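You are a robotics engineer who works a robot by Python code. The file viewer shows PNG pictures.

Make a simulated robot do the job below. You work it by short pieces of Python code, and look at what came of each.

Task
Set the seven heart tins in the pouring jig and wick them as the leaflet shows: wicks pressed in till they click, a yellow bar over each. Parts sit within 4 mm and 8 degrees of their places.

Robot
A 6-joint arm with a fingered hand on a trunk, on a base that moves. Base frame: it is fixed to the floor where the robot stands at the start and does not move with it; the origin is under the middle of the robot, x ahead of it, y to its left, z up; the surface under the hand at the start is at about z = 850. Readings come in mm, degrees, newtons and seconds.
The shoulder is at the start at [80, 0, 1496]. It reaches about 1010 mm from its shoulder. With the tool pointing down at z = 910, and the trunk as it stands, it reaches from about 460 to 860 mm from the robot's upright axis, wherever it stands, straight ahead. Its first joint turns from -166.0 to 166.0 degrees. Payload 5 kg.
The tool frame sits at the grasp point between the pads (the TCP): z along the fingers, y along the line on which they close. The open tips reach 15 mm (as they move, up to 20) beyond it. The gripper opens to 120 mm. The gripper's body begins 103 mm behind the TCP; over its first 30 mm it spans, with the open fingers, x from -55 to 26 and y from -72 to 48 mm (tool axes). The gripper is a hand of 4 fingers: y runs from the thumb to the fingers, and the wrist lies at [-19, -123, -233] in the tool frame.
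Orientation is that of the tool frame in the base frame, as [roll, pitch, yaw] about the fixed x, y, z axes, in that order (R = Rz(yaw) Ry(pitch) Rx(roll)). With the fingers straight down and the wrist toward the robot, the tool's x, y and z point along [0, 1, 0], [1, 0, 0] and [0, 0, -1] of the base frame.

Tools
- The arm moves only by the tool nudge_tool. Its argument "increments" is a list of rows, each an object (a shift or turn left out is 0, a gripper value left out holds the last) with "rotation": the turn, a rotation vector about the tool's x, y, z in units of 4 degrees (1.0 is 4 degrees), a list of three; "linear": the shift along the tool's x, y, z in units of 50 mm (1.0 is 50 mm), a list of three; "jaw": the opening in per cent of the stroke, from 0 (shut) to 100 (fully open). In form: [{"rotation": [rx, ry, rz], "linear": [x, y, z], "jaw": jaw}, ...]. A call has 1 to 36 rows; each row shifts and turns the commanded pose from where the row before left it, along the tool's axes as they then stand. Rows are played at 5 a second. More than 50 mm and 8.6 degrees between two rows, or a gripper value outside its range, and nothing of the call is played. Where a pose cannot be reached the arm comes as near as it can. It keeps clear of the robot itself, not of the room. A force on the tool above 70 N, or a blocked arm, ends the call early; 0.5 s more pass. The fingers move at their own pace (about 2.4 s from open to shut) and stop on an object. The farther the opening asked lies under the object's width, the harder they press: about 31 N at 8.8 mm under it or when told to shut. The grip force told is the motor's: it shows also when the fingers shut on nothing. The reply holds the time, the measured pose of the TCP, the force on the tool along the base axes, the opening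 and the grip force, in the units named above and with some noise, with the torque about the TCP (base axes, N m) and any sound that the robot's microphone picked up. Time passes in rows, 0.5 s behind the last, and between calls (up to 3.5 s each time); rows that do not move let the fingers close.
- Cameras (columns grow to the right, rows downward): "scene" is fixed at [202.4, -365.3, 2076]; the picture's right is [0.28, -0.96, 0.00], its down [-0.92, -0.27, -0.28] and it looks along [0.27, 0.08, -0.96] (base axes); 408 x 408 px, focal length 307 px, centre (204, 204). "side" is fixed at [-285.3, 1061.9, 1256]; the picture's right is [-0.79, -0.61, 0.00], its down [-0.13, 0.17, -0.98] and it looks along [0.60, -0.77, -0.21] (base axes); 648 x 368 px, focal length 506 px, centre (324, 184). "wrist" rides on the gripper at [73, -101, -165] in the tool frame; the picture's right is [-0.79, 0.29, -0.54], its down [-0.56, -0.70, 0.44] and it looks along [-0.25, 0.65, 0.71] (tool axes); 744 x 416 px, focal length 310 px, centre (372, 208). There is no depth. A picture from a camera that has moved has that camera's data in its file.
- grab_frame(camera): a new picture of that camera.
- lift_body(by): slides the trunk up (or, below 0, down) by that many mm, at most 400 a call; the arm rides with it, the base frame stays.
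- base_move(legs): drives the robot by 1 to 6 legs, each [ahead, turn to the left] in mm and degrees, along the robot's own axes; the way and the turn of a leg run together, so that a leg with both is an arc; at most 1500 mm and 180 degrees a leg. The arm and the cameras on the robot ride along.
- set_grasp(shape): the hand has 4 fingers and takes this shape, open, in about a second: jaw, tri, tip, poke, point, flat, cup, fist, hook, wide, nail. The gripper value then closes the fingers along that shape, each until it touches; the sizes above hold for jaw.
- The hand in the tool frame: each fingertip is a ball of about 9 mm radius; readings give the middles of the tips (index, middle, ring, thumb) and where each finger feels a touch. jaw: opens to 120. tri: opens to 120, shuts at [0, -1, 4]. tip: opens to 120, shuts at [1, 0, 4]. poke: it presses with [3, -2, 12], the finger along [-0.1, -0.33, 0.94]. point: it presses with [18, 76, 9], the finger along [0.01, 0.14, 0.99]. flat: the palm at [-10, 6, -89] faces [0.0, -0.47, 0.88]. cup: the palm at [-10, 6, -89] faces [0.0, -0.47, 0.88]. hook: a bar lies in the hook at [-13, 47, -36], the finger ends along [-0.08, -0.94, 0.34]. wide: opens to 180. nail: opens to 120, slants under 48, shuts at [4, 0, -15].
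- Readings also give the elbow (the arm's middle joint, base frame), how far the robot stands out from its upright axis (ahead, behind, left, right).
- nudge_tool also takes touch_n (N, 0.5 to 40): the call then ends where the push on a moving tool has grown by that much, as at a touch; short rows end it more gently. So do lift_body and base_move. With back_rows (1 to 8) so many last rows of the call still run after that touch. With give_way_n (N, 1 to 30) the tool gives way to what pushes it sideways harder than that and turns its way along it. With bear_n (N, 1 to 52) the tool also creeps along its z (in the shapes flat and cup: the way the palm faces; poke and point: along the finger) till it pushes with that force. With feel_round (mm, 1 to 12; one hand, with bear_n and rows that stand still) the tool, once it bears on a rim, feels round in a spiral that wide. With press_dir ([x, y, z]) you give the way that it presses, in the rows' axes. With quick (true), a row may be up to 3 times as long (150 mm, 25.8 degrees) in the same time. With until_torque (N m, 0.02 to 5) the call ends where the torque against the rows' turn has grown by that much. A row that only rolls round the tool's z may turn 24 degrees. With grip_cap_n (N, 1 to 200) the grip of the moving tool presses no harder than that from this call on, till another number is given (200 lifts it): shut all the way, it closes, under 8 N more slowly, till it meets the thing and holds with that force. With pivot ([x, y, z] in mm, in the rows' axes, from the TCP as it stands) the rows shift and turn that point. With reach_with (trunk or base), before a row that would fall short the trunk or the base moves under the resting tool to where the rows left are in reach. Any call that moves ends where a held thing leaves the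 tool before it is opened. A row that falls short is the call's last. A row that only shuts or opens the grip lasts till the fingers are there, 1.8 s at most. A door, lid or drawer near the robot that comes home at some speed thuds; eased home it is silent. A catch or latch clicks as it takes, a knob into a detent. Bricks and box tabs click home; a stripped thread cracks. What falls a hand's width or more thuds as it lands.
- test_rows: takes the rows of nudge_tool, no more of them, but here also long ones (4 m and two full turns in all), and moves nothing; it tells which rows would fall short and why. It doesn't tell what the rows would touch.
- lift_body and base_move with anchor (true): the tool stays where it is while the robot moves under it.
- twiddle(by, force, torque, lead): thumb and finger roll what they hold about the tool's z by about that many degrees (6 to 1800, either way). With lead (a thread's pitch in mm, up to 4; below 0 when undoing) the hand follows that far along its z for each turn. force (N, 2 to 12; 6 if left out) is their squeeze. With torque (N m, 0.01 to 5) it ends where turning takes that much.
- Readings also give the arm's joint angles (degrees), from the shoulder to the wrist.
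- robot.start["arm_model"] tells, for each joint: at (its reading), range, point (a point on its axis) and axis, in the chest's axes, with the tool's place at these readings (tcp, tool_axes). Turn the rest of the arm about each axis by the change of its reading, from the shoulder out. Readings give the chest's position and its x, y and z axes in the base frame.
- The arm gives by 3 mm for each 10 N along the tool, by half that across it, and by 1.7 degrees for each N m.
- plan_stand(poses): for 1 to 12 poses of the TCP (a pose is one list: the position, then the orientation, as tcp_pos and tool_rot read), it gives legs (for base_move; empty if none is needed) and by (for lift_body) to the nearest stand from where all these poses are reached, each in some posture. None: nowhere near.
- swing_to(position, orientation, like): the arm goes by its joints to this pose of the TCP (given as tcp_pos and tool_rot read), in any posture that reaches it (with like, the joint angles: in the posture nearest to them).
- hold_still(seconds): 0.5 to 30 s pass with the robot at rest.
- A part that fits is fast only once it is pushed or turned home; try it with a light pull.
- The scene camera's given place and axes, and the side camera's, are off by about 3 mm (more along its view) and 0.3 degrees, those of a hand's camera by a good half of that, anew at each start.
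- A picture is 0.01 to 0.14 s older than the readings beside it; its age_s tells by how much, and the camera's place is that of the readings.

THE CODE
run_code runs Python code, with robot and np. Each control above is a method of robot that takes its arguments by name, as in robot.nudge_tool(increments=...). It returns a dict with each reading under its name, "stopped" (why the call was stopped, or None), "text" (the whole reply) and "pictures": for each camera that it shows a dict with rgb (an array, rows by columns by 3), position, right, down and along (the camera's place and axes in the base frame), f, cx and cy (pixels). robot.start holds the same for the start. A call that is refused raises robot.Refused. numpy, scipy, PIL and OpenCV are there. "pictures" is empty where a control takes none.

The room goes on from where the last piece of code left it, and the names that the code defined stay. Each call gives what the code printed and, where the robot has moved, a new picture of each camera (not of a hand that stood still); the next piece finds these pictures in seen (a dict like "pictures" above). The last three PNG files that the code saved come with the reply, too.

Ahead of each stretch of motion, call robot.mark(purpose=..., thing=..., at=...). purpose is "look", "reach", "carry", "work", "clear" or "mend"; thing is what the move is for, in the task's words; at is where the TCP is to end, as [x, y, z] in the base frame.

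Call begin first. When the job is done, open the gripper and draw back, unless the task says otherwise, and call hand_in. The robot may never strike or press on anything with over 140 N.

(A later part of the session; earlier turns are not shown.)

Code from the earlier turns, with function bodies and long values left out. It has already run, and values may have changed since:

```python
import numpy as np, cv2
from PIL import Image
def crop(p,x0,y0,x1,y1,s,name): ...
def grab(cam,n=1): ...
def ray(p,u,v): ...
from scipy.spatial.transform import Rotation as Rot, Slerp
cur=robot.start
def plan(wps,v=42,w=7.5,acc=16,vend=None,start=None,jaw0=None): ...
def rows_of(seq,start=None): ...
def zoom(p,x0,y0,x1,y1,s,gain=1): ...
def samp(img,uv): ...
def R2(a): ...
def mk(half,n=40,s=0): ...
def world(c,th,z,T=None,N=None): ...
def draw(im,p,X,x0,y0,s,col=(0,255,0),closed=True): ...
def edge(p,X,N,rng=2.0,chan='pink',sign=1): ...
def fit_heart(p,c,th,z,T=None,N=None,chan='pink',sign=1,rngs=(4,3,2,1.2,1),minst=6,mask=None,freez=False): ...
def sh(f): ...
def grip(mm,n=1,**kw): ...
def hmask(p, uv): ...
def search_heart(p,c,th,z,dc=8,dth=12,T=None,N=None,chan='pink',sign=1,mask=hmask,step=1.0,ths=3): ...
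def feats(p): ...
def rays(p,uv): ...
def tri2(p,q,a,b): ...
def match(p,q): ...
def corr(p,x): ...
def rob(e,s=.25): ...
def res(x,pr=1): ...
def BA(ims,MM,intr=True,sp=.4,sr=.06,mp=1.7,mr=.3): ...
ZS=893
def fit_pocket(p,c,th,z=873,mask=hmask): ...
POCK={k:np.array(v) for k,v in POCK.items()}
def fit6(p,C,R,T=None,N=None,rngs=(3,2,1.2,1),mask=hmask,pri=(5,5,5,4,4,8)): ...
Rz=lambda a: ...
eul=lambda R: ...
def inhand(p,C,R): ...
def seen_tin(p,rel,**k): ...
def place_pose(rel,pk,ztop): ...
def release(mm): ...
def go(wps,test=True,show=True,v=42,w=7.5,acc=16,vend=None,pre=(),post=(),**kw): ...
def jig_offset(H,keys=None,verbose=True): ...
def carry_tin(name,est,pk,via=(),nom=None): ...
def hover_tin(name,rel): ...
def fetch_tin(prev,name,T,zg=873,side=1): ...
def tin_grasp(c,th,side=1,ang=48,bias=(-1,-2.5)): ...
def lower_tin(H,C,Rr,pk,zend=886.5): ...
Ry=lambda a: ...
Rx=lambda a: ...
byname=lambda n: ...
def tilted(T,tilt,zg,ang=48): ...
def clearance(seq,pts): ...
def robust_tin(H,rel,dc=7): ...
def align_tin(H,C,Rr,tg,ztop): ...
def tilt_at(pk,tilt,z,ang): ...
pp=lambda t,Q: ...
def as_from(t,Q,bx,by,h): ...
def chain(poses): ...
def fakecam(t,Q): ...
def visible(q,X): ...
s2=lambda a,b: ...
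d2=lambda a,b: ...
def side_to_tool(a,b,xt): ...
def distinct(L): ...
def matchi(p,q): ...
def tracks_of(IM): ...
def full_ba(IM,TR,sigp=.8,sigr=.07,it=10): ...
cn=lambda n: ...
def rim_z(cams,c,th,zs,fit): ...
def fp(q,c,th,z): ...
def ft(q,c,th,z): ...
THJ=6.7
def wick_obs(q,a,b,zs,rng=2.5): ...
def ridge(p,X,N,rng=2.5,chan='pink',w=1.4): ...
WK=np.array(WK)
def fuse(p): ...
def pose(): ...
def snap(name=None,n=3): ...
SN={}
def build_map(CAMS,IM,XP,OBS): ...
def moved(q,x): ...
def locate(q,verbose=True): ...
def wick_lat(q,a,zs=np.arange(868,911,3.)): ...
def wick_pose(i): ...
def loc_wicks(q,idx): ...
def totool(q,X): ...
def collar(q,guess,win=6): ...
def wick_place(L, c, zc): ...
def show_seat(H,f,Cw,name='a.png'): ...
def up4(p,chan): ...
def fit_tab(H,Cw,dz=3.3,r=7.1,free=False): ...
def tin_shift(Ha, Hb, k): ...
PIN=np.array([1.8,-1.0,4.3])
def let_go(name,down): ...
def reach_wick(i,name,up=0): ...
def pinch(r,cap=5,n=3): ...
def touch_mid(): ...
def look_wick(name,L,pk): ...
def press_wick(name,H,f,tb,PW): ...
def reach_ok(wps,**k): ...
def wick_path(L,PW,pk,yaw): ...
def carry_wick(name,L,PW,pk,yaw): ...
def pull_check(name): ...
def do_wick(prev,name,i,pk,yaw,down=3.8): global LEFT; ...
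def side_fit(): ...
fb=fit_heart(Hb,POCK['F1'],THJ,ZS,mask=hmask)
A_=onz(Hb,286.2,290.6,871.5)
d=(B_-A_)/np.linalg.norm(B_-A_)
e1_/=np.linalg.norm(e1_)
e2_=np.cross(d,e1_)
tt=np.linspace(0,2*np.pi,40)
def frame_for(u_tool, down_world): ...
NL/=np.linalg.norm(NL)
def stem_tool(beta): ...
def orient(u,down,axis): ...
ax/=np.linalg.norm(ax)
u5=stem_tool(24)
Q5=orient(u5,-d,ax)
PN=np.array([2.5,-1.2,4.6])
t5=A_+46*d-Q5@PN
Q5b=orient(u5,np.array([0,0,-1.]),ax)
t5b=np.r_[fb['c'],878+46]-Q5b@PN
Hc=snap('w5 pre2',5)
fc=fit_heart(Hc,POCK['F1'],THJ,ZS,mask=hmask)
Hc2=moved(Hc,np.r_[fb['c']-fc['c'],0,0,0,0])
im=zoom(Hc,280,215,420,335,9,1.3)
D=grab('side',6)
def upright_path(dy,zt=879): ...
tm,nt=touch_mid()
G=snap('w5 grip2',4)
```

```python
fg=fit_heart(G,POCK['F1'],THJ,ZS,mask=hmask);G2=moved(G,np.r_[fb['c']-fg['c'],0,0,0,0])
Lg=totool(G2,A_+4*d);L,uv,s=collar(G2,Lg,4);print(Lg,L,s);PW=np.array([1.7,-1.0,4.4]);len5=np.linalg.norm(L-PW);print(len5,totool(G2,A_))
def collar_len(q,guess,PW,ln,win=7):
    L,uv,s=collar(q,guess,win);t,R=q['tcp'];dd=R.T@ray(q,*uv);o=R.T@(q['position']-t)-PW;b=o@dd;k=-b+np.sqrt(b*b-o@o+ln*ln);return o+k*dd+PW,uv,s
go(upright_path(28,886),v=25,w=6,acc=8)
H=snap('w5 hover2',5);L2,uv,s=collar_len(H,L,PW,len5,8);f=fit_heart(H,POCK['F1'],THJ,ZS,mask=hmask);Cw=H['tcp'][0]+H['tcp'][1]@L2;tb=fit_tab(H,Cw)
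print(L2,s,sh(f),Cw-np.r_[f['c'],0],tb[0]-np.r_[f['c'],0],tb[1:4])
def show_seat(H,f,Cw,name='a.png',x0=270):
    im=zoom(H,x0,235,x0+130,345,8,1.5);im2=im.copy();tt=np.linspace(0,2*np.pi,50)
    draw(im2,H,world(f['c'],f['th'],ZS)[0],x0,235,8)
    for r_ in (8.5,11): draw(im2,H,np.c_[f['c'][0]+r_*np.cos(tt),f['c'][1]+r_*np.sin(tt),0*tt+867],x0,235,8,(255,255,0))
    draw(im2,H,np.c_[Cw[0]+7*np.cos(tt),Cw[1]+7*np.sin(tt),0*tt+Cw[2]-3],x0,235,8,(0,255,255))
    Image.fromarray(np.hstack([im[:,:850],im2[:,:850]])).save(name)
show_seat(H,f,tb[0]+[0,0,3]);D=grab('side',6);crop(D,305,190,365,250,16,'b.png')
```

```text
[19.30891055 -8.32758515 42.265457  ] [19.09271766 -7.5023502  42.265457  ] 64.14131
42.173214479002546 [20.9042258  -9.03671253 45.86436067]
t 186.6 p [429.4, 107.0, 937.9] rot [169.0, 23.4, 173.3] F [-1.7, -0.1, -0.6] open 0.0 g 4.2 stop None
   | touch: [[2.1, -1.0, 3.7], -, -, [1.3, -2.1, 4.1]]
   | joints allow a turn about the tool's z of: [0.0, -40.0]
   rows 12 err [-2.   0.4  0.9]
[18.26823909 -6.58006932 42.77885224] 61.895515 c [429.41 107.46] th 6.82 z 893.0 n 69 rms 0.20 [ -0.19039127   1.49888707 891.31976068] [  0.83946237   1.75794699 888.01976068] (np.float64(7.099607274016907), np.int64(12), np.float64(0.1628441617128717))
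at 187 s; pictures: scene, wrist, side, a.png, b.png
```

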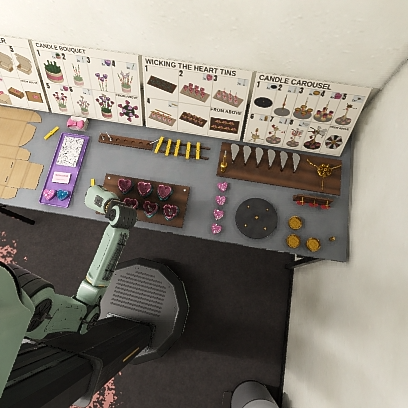

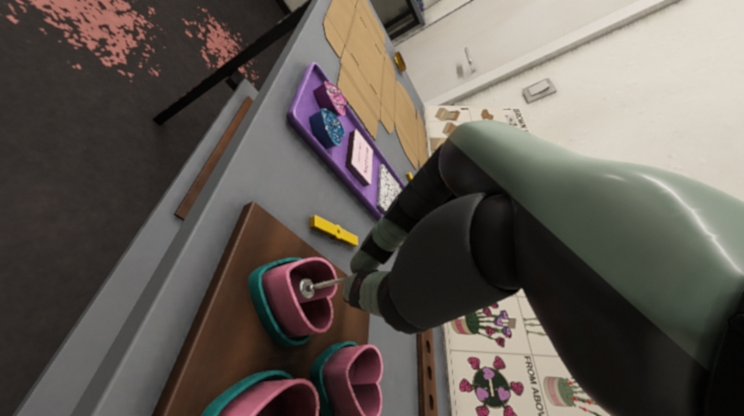

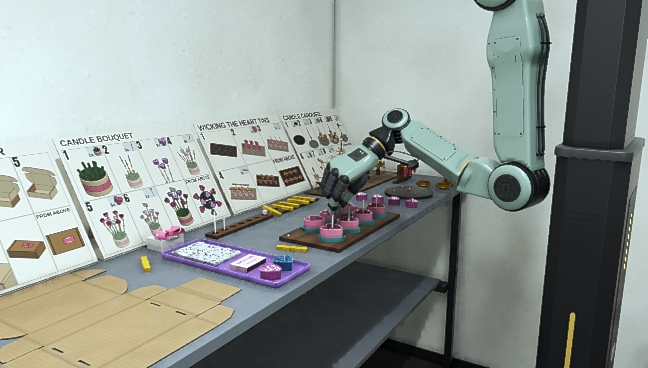

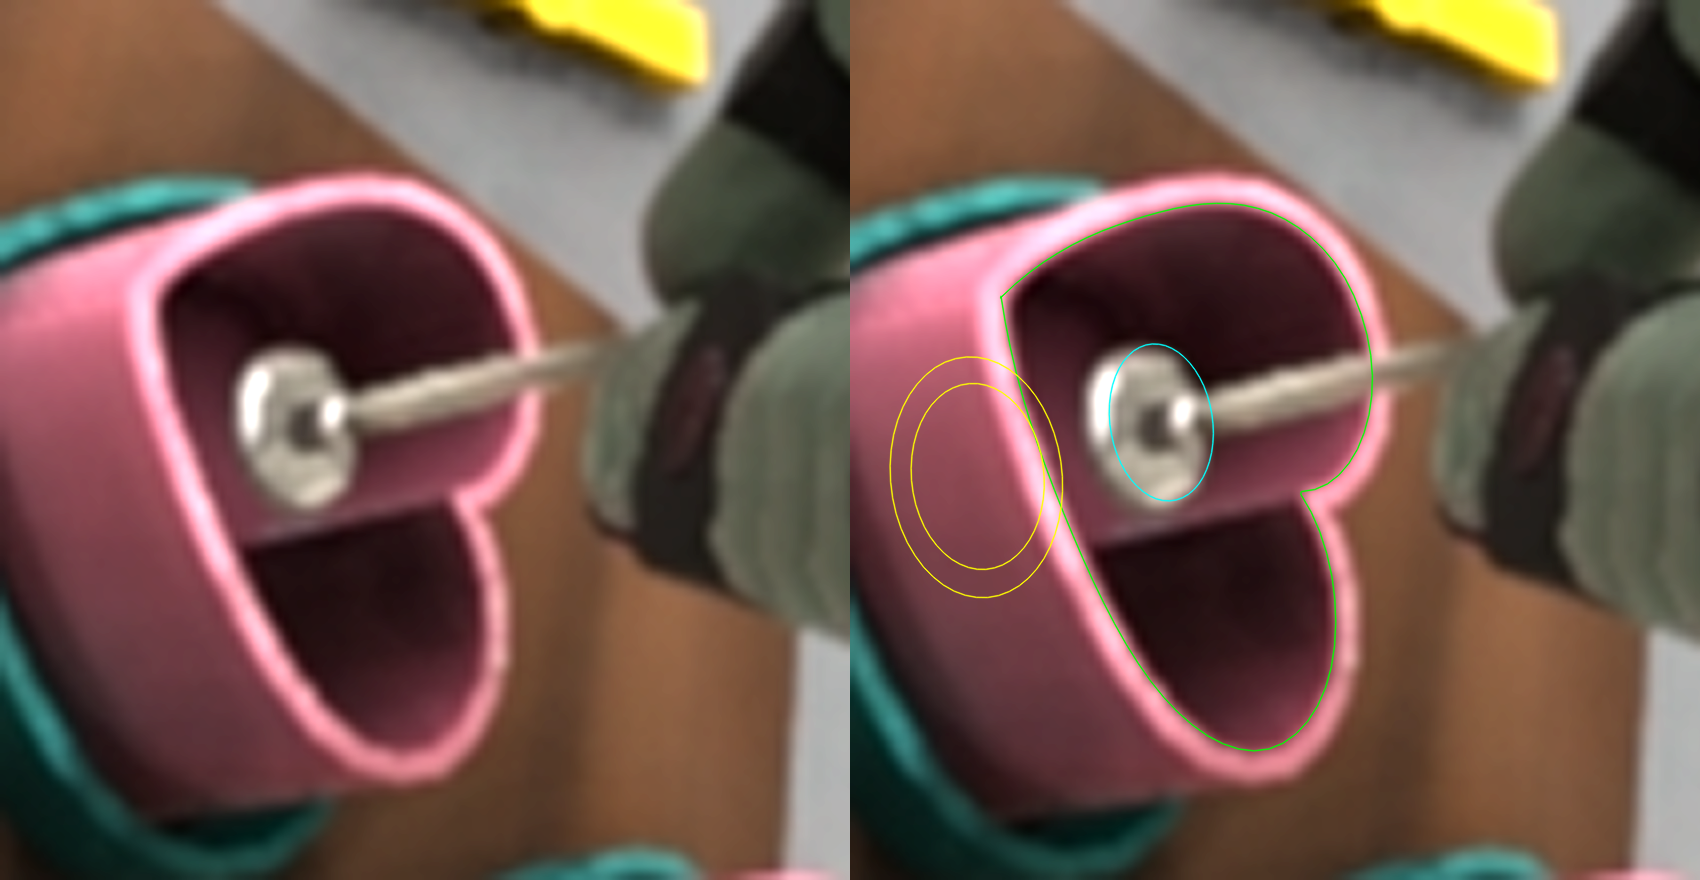

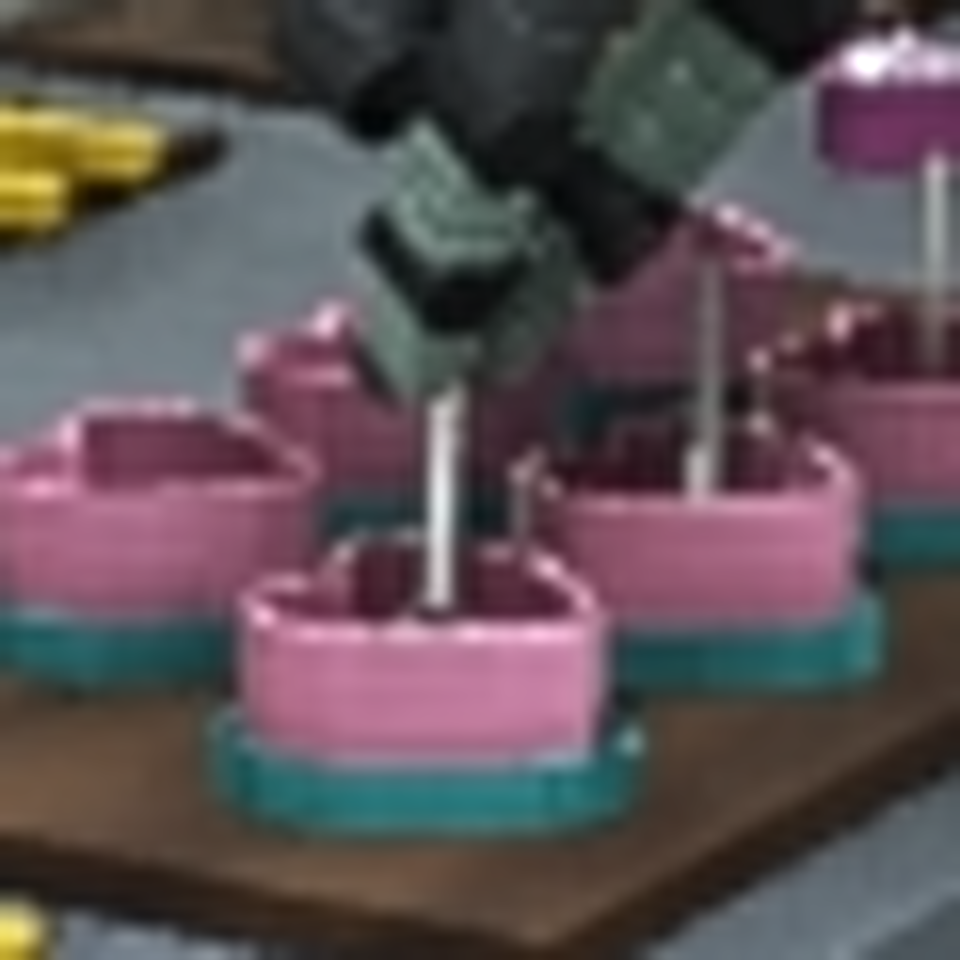

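```python
tbm=(np.r_[f['c']+[0.1,1.3],888.0],)
def press_wick(name,H,f,tb,PW,k=.8):
    Lt=totool(H,tb[0]);p,R=H['tcp'];d=R@(Lt-PW);d/=np.linalg.norm(d);print('   lean',np.degrees(d[:2]).round(1))
    Q=Rot.from_rotvec(np.cross(d,[0,0,-1.])*k).as_matrix()@R;t=np.r_[f['c'],tb[0][2]]-Q@Lt;dz=tb[0][2]-864
    robot.mark(purpose='work',thing=name,at=(t-[0,0,dz-4]).tolist())
    go([(t+[0,0,-2],Q,1.5),(t-[0,0,dz],Q,0)],v=4,w=2.5,acc=3.5,touch_n=3)
    return 'snap' in cur['text'] or 'click' in cur['text']
if press_wick('wick 5',H,f,tbm,PW): pull_check('wick 5')
else: crop(snap('w5 x'),270,235,400,345,8,'b.png')
```

```text
lean [0.8 2. ]
t 188.8 p [430.0, 106.9, 916.1] rot [170.7, 23.1, 173.9] F [-0.3, 0.2, 2.0] open 0.4 g 3.9 stop stopped in row 8: the force on the tool changed by as much as was asked; the commanded pose now lies on the row's line, as far along as the tool got
   | touch: [[1.8, 0.9, 4.1], -, -, [2.1, -1.4, 4.4]]
   | joints allow a turn about the tool's z of: [0.0, -40.0]
   | heard: snap
   | stopped in row 8: the force on the tool changed by as much as was asked; the commanded pose now lies on the row's line, as far along as the tool got
   rows 8 err [ 1.2 -0.5  2.3]
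   pull: tin, pocket shift [[-1.25, 0.5, 0.98], [-5.75, -0.75, 0.99]]
at 190 s; pictures: scene, wrist, side, b.png
```

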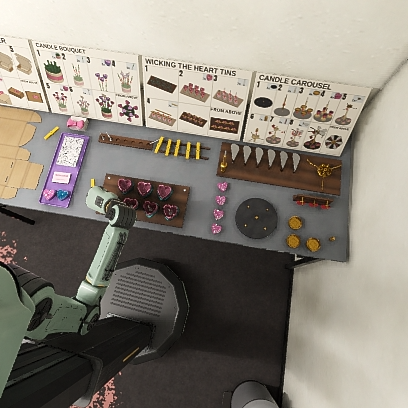

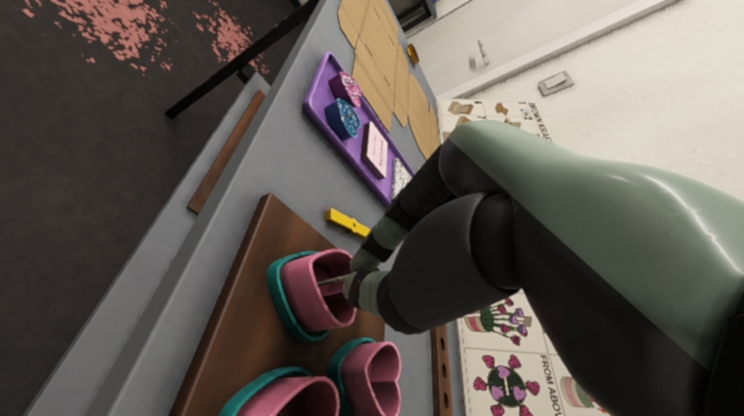

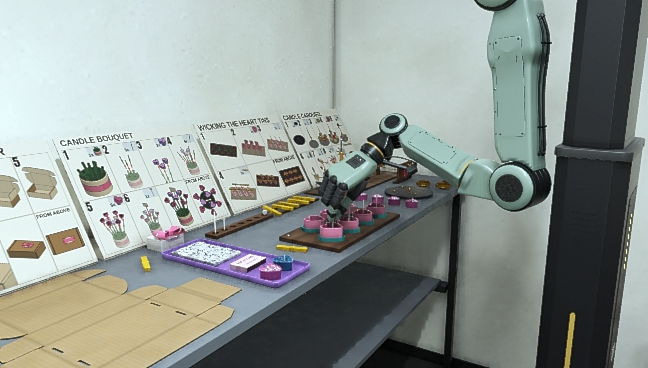

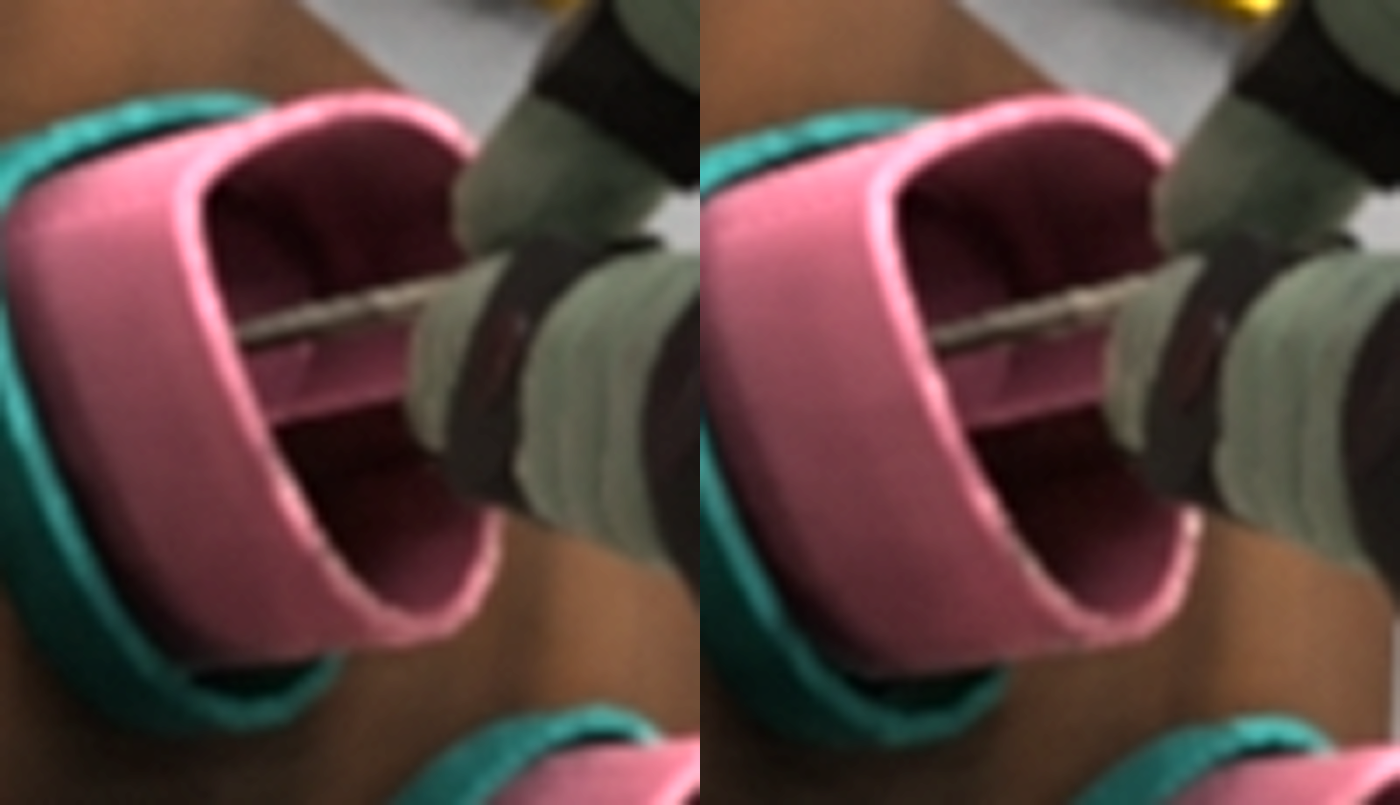

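```python
import inspect
Sx=grab('scene',3);Dx=grab('side',3)
Image.fromarray(cv2.resize(Sx['rgb'],None,fx=2.5,fy=2.5,interpolation=cv2.INTER_CUBIC)).save('a.png')
Image.fromarray(cv2.resize(SN['wick 5 pre']['rgb'],None,fx=2,fy=2,interpolation=cv2.INTER_CUBIC)).save('b.png')
Image.fromarray(cv2.resize(SN['wick 5 pull']['rgb'],None,fx=2,fy=2,interpolation=cv2.INTER_CUBIC)).save('c.png')
```

```text
at 190 s; pictures: a.png, b.png, c.png
```

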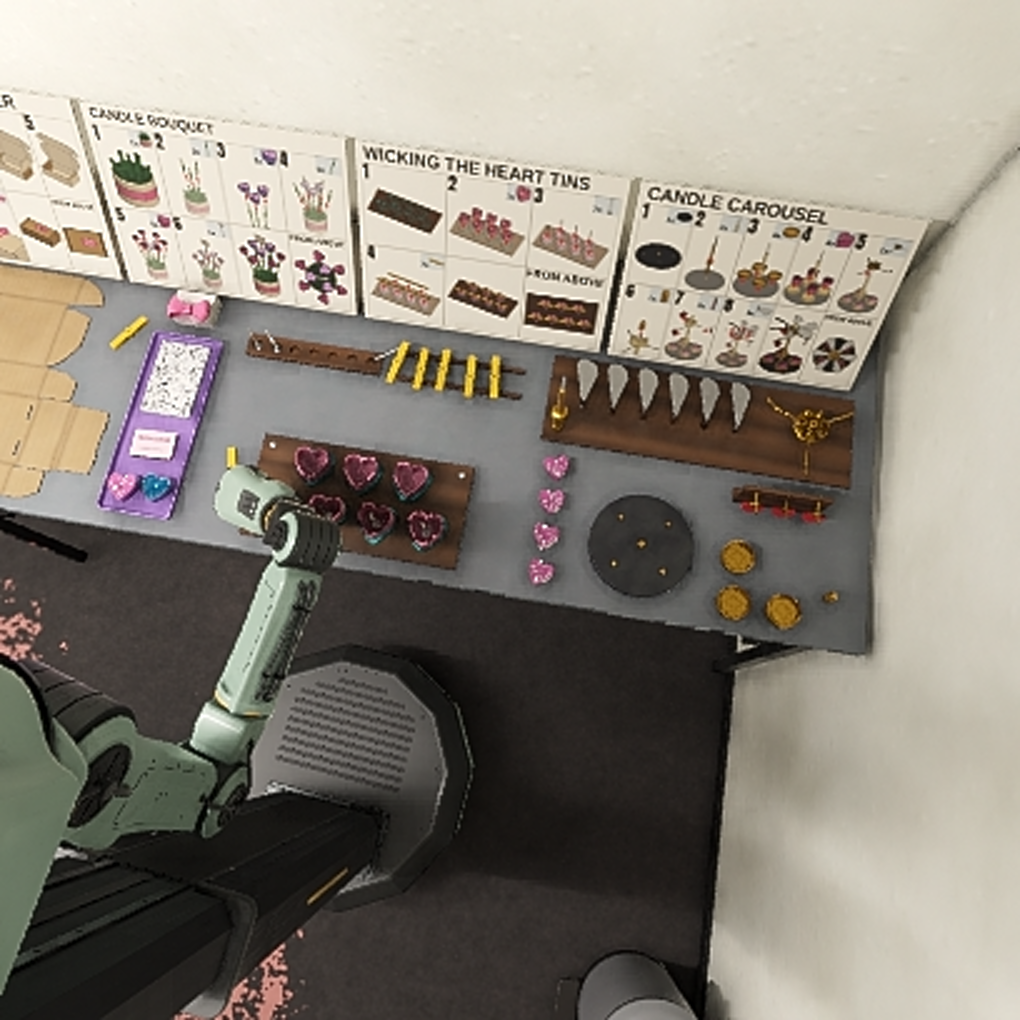

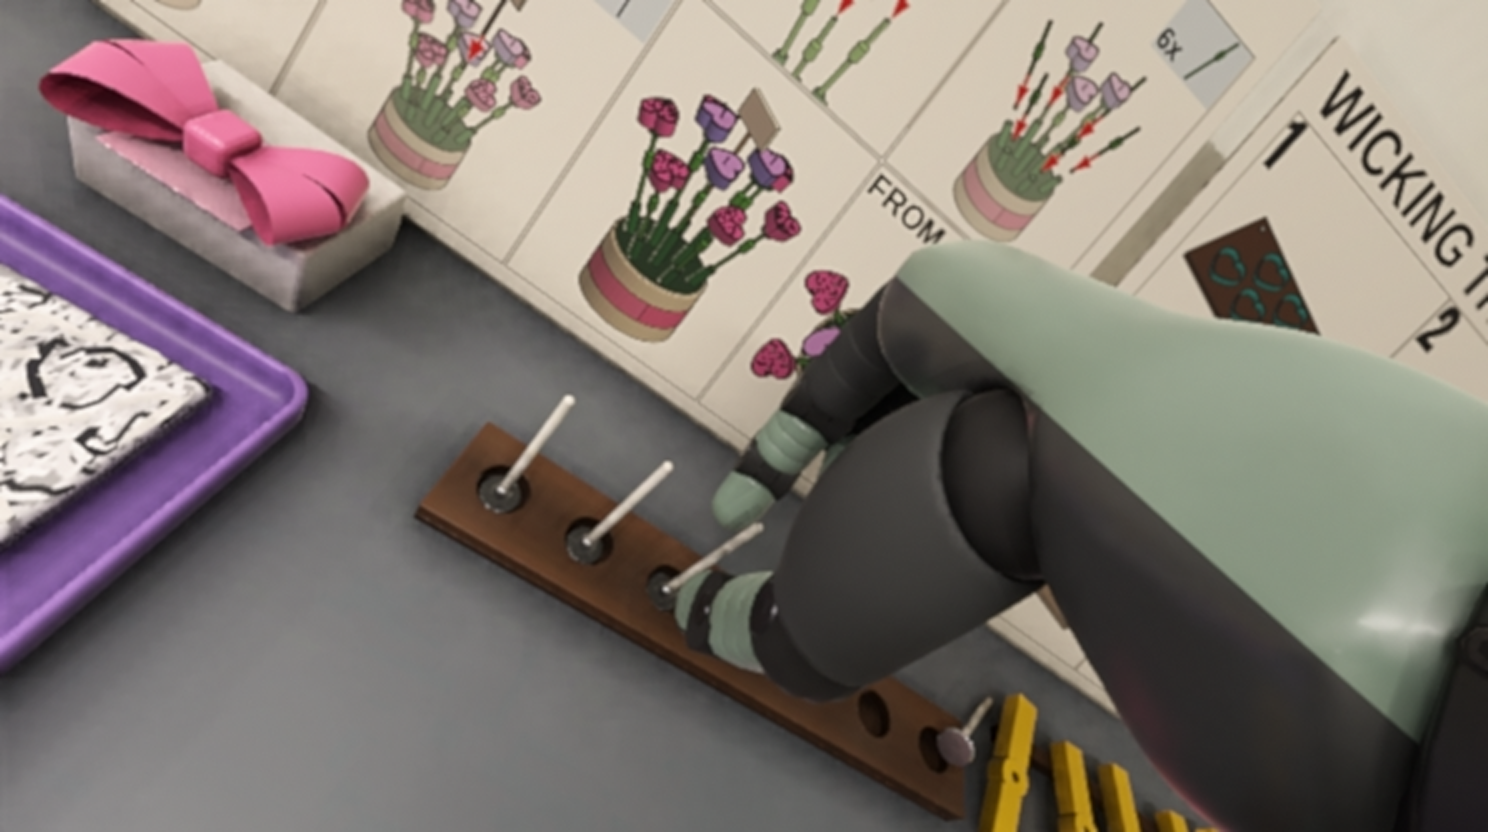

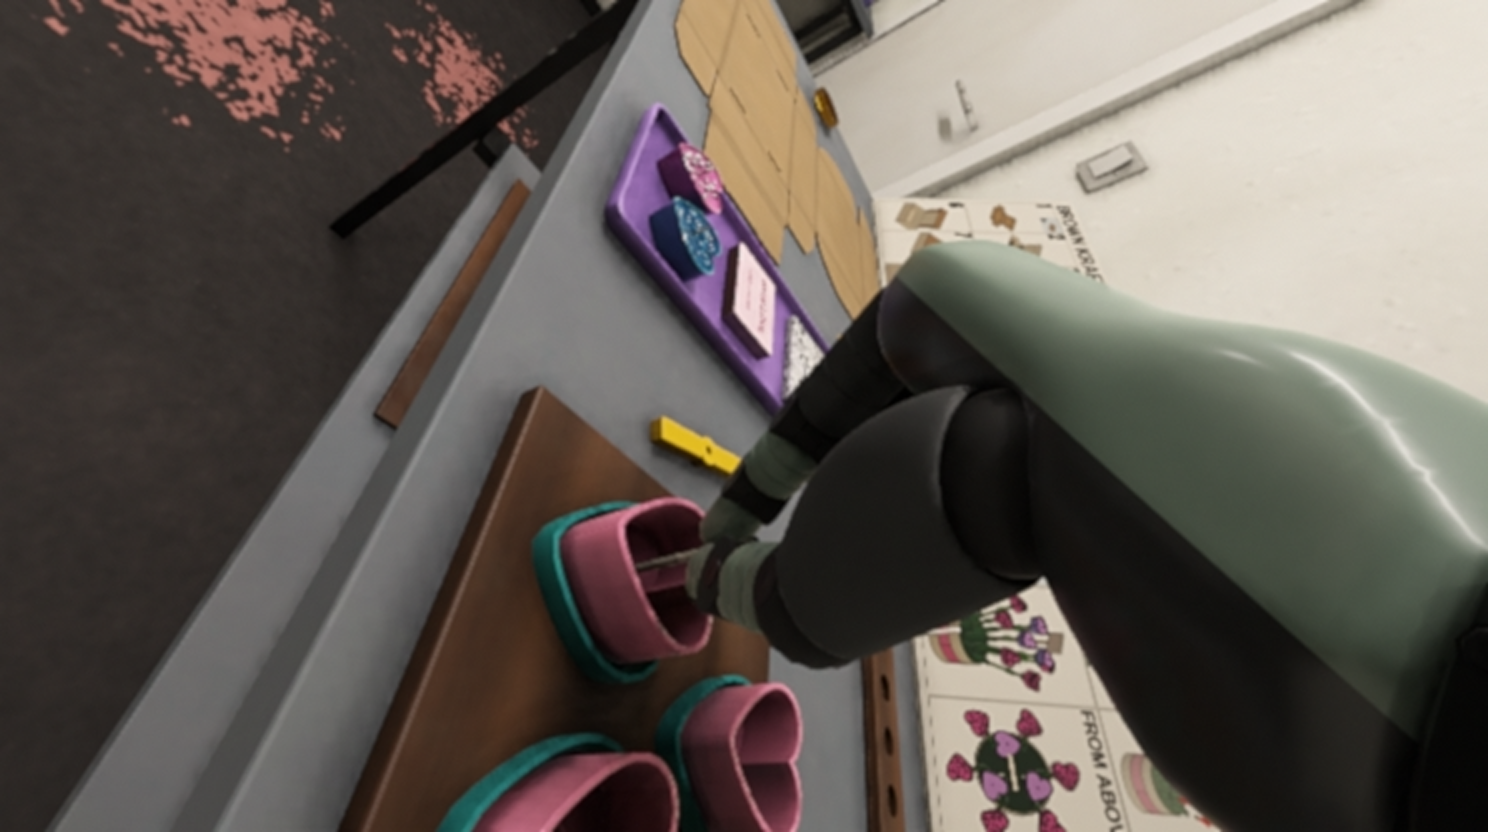

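```python
let_go('wick 5',3.8)
B,r=reach_wick(1,'wick 6',50)
Image.fromarray(cv2.resize(B['rgb'],None,fx=2,fy=2,interpolation=cv2.INTER_CUBIC)).save('a.png')
```

```text
t 195.6 p [703.5, 218.4, 902.1] rot [172.8, -0.1, 97.0] F [0.5, -0.1, 0.3] open 18.2 g 0.0 stop None
   | joints allow a turn about the tool's z of: [100.0, -110.0]
   rows 18 err [-0.7  1.4  0.6]
   wick loc [-0.06 -0.19] res [-0.01 -0.01]
   offset [-1.32  0.5   0.68]
at 196 s; pictures: scene, wrist, side, a.png
```

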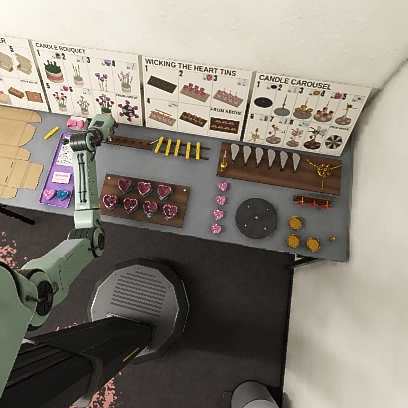

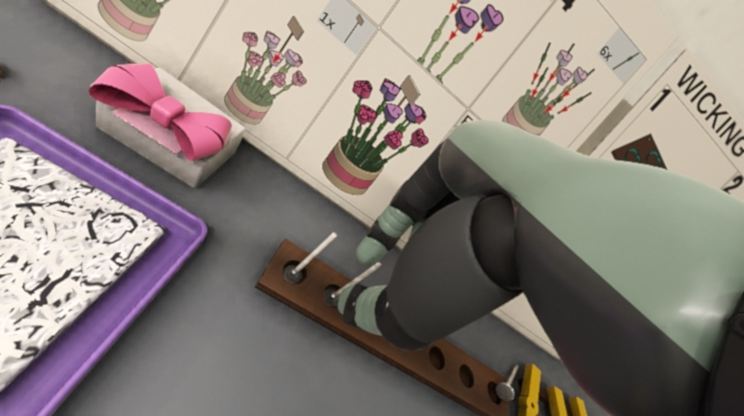

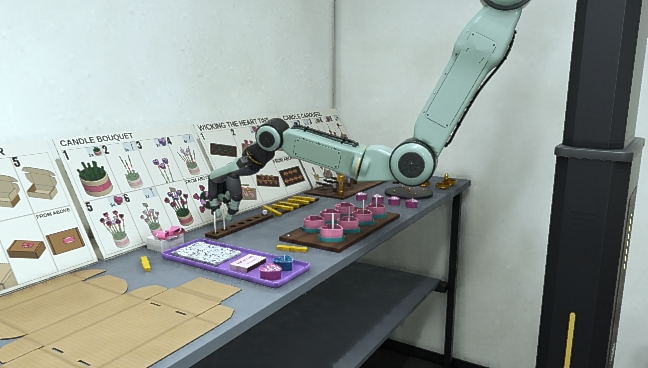

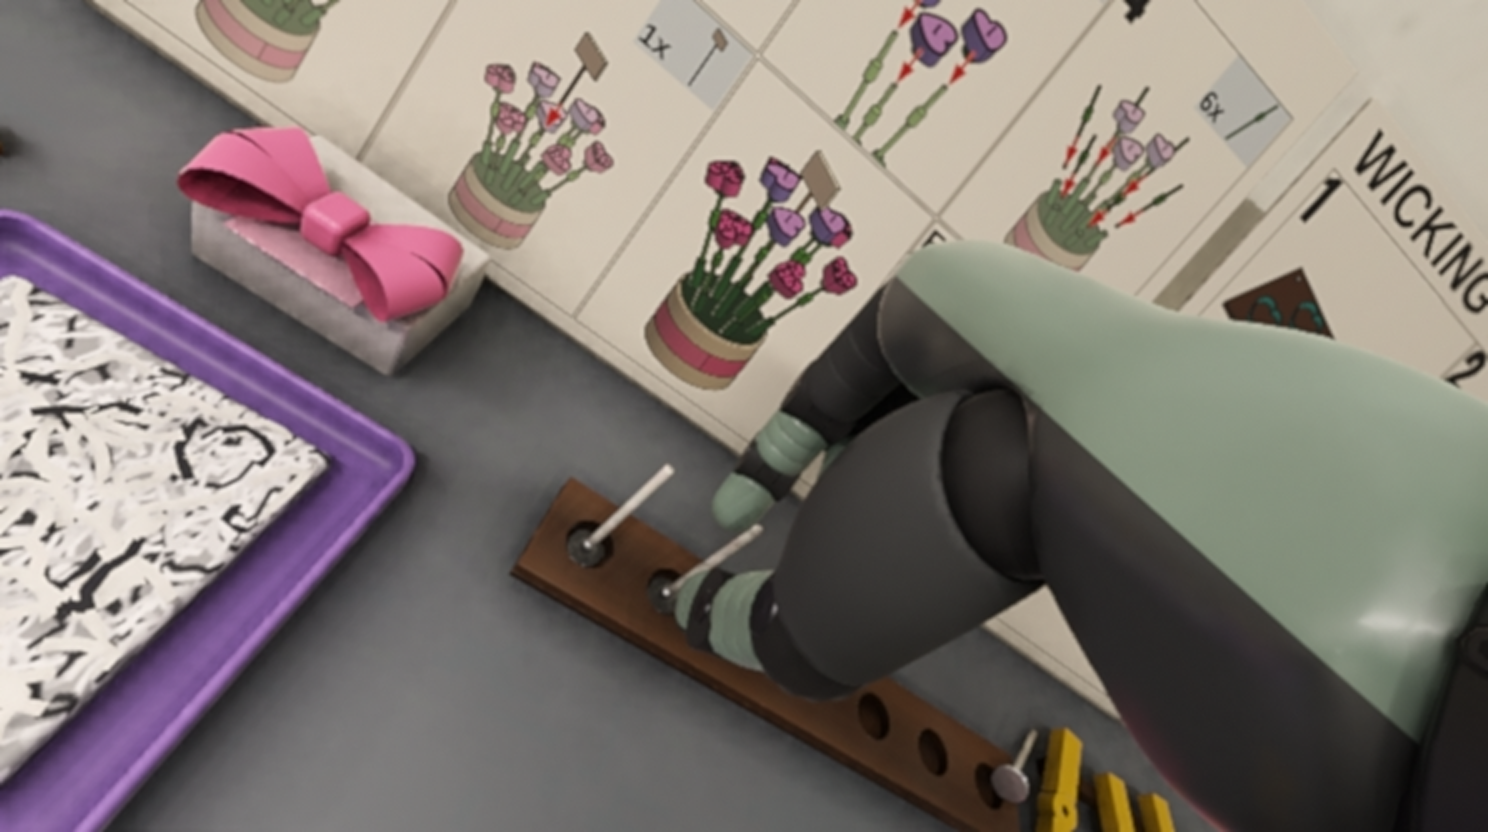

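```python
pinch(r-[1.1,0,0]);tm,nt=touch_mid();print(tm,nt)
G=snap('wick 6 grip',3);Gl=loc_wicks(G,[0]);Lg=totool(Gl,np.r_[WK[1],860.5]);L,uv,s=collar(G,Lg,4);print('   collar',Lg.round(1),L.round(1),round(s),'touch',tm)
PW=(2*tm+np.array([1.5,-1.3,4.6]))/3
for pk in ('B3','B2'):
    print(pk,[(y,reach_ok(wick_path(L,PW,pk,y),v=40,acc=10,vend=5)) for y in (97,105,115)])
```

```text
t 197.7 p [704.4, 215.8, 901.9] rot [172.8, -0.1, 97.0] F [0.3, 0.3, -0.3] open 0.0 g 5.1 stop None
   | mean force: [-0.04, 0.27, 0.01]
   | touch: [[1.8, -1.1, 3.8], -, -, [1.2, -3.1, 4.2]]
   | joints allow a turn about the tool's z of: [100.0, -110.0]
[[3.2, 5.0, 4.6], [-10.9, -4.7, -65.0], [-32.4, -6.5, -73.3], [-0.1, -11.8, 3.0]]
[ 1.5 -2.1  4. ] 2
   wick loc [0.02 0.09] res [0.01]
   collar [ 2.3 -5.7 41.4] [ 2.4 -7.1 41.4] 72 touch [ 1.5 -2.1  4. ]
B3 [(97, True), (105, True), (115, True)]
B2 [(97, True), (105, True), (115, True)]
at 198 s; pictures: scene, wrist, side
```

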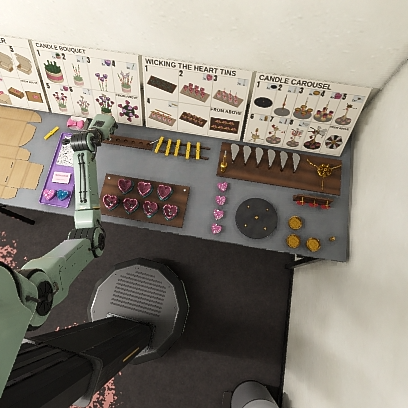

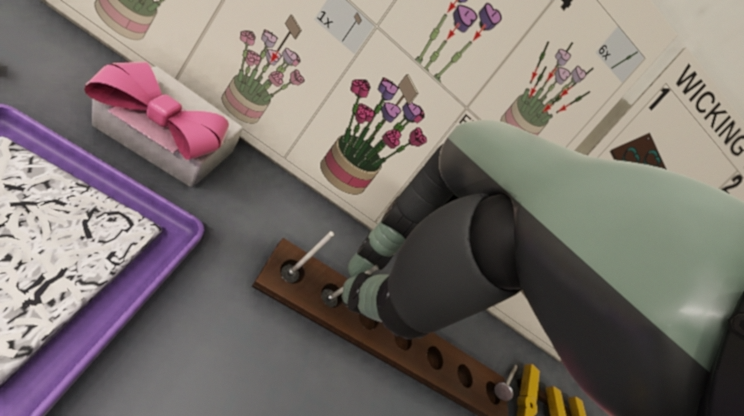

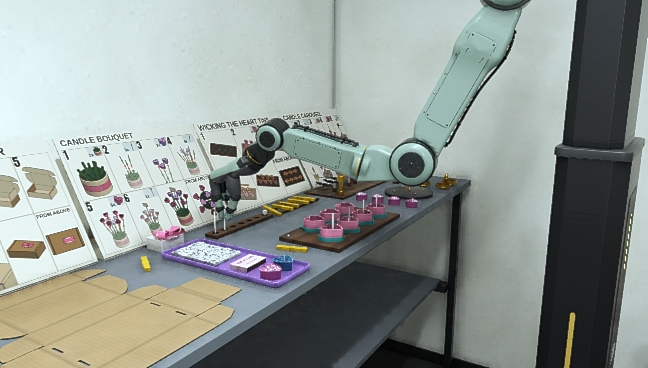

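```python
LEFT=[0]
H,L,f,tb,ok=carry_wick('wick 6',L,PW,'B3',97);show_seat(H,f,tb[0]+[0,0,3]);print(ok,touch_mid())
```

```text
t 201.5 p [533.0, -91.0, 923.4] rot [171.9, 1.3, 96.7] F [-0.2, 1.2, 0.6] open 0.0 g 4.7 stop None
   | touch: [[1.8, -1.4, 3.7], -, -, [2.1, -4.7, 4.0]]
   | joints allow a turn about the tool's z of: [110.0, -80.0]
   rows 17 err [ 1.5 -0.4  1.5]
   tin c [530.2  -89.03] th 7.69 z 893.0 n 50 rms 0.20 | collar [ 2.8 -7.  41.4] 63 [0.9 0.5] tab [  1.1  -0.9 878.2] 27 0.25
True (array([ 1.95, -3.05,  3.85]), 2)
at 202 s; pictures: scene, wrist, side, a.png
```

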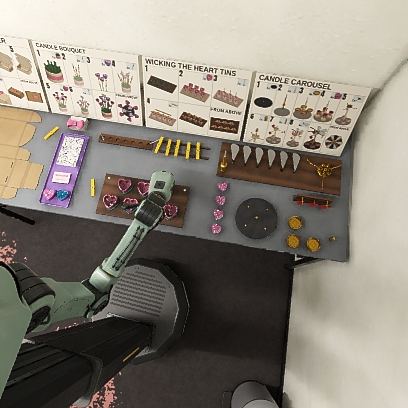

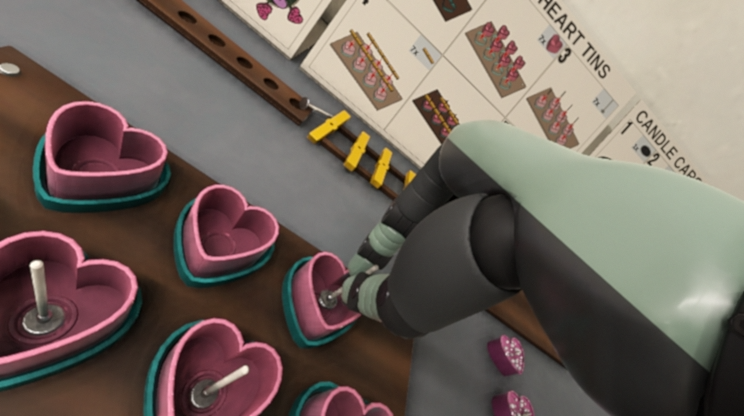

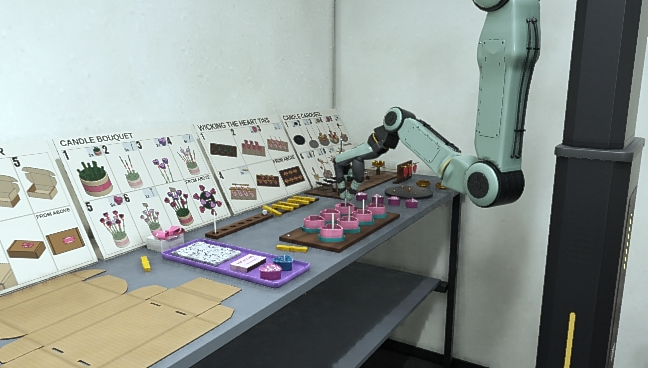

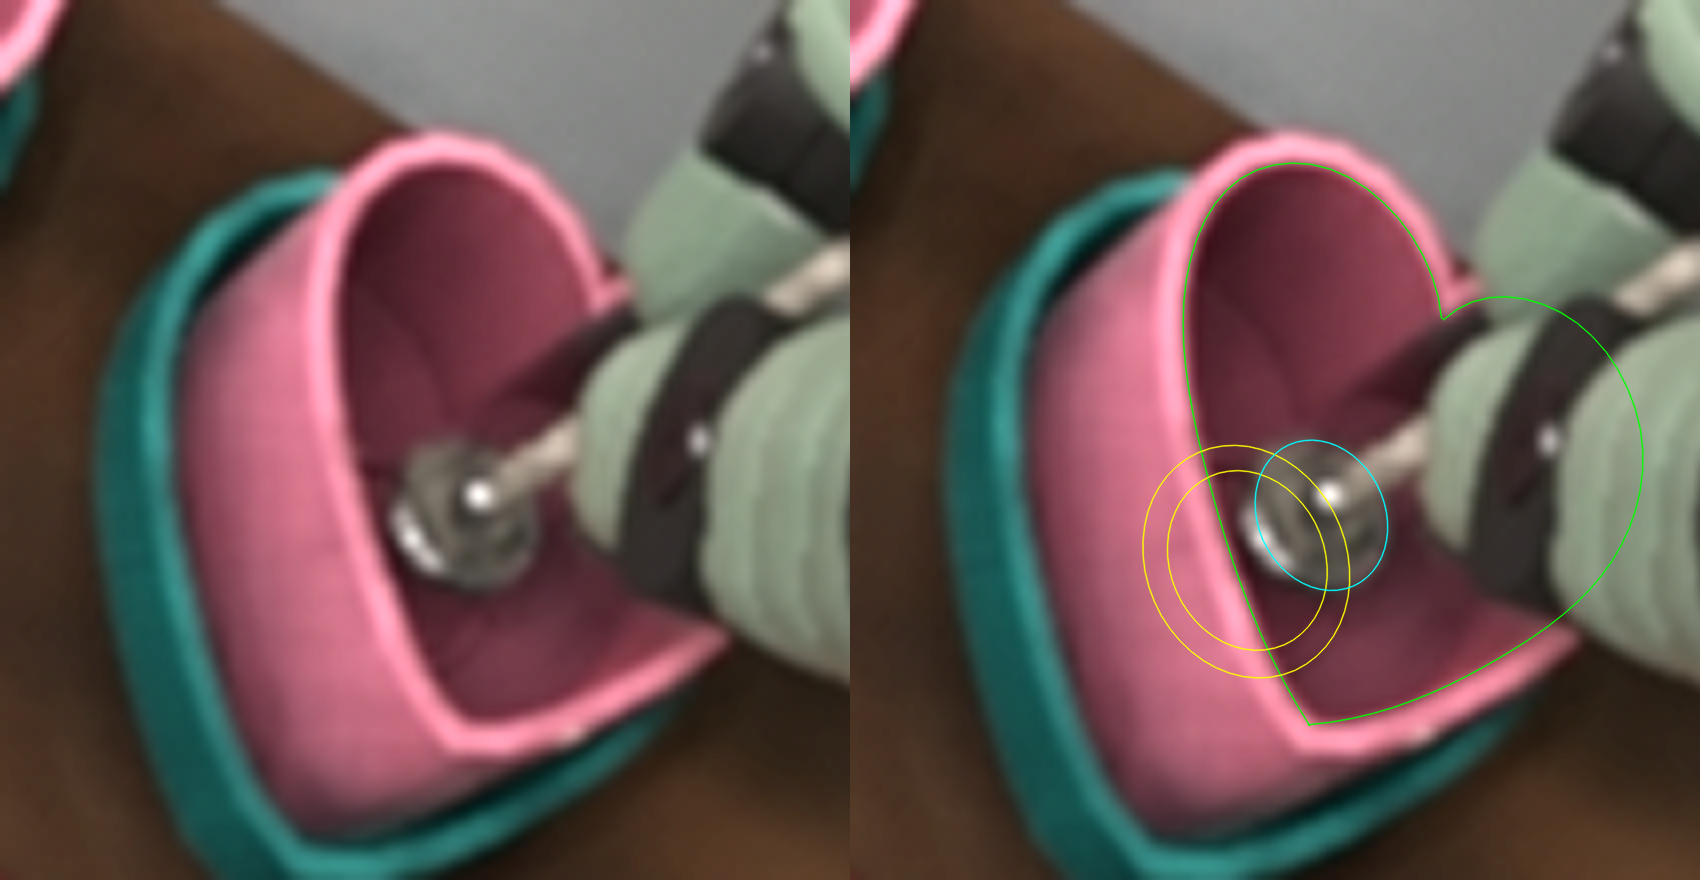

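```python
tb=((tb[0]+np.r_[(H['tcp'][0]+H['tcp'][1]@L)[:2],tb[0][2]])/2,)+tb[1:]
if press_wick('wick 6',H,f,tb,PW): s=pull_check('wick 6')
```

```text
lean [ 0.1 -0.3]
t 203.2 p [530.4, -90.9, 912.1] rot [171.9, 1.3, 96.7] F [0.6, 0.5, 2.6] open 0.0 g 5.0 stop stopped in row 5: the force on the tool changed by as much as was asked; the commanded pose now lies on the row's line, as far along as the tool got
   | touch: [[2.2, -0.7, 4.7], -, -, [2.0, -4.4, 3.0]]
   | joints allow a turn about the tool's z of: [110.0, -80.0]
   | heard: snap
   | stopped in row 5: the force on the tool changed by as much as was asked; the commanded pose now lies on the row's line, as far along as the tool got
   rows 5 err [-1.  -0.1  2.8]
   pull: tin, pocket shift [[-0.5, 0.0, 0.97], [-3.0, 3.25, 0.94]]
at 204 s; pictures: scene, wrist, side, b.png
```

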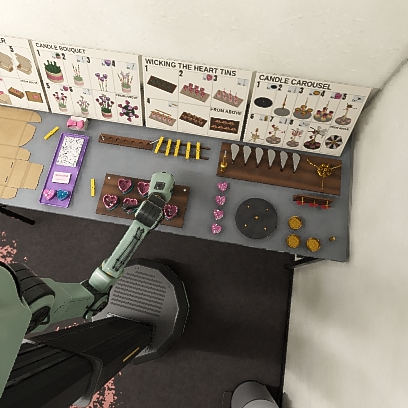

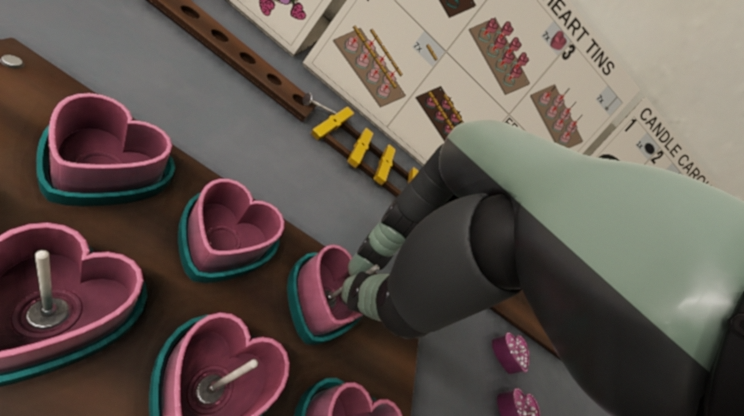

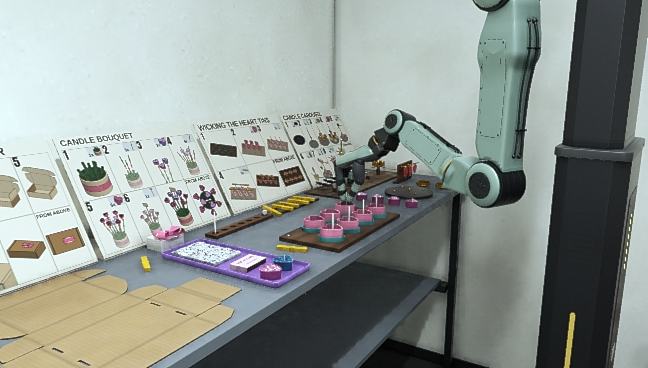

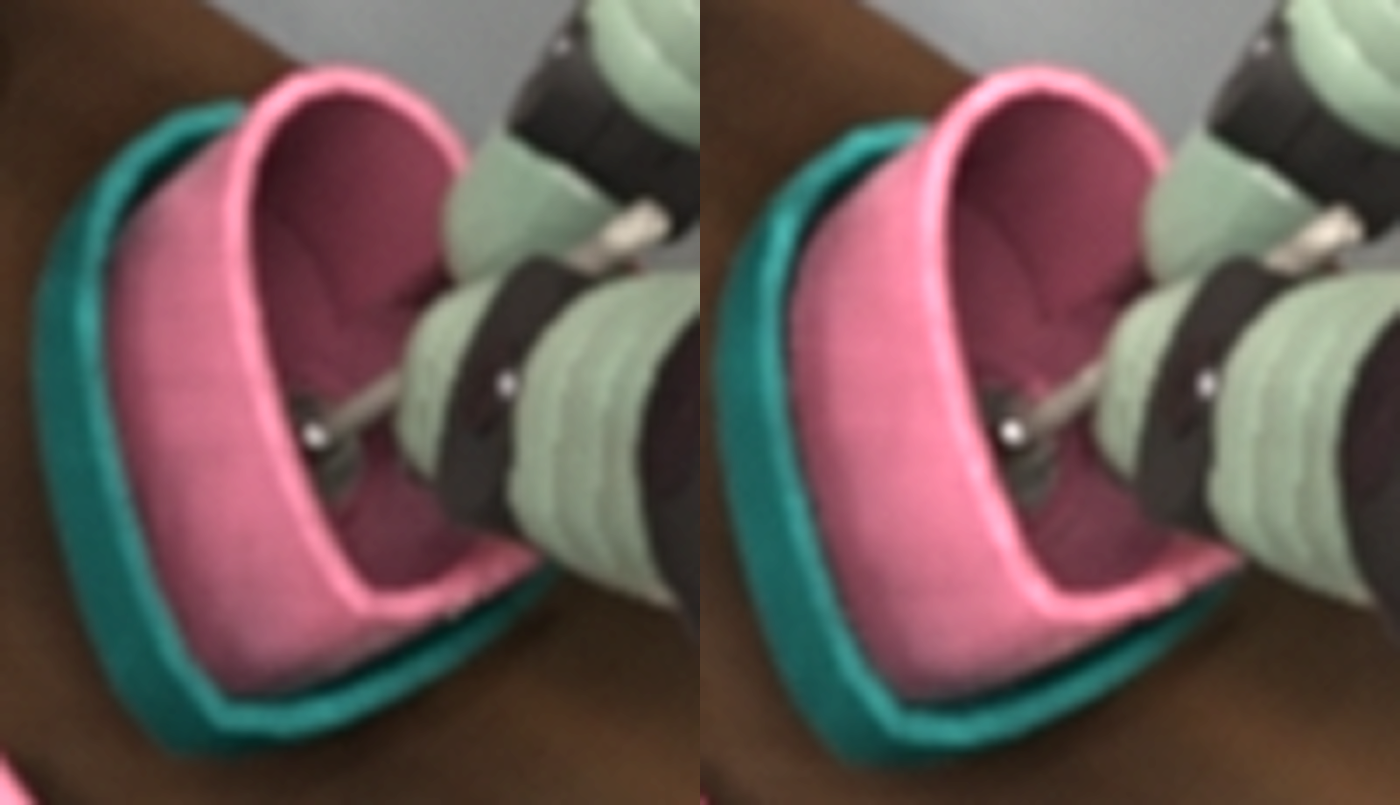

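```python
let_go('wick 6',3.8)
B,r=reach_wick(0,'wick 7',42)
Lg=totool(B,np.r_[WK[0],860.5]);L_,uv_,s_=collar(B,Lg,4);print(Lg.round(1),L_.round(1),s_)
Bl=locate(SN['wick 7 pre']);t_,R_=Bl['tcp'];print('sift offset',(R_.T@(np.r_[WK[0],897]-t_)-PIN).round(2))
for n_,i_ in (('wick 6 pre',1),('wick 5 pre',2),('wick 4 pre',3)):
    q_=loc_wicks(SN[n_],list(range(i_+1)));Lg_=totool(q_,np.r_[WK[i_],860.5]);print(n_,(collar(q_,Lg_,4)[0]-Lg_).round(2))
```

```text
t 209.5 p [699.0, 250.0, 899.7] rot [173.0, -0.1, 96.8] F [-0.2, -0.7, 1.1] open 19.6 g 0.0 stop None
   | joints allow a turn about the tool's z of: [90.0, -110.0]
   rows 16 err [-1.1 -0.2 -0.9]
   wick loc [-0.11 -0.26] res [-0.02]
   offset [ 0.28  1.35 -0.75]
[ 2.  -4.1 39.8] [ 2.2 -4.2 39.8] 73.33765
   locate 386 [-0.26  0.16  0.36 -0.02 -0.01 -0.  ] sd [0.09 0.13 0.18] med 0.24
sift offset [-0.09  1.37 -0.34]
   wick loc [-0.06 -0.19] res [-0.01 -0.01]
wick 6 pre [ 0.21 -0.26 -0.  ]
   wick loc [-0.01 -0.07] res [-0.03  0.07 -0.04]
wick 5 pre [ 0.71 -0.82  0.  ]
   wick loc [-0.14 -0.56] res [-0.03  0.05 -0.03 -0.03]
wick 4 pre [0.1  0.31 0.  ]
at 210 s; pictures: scene, wrist, side
```

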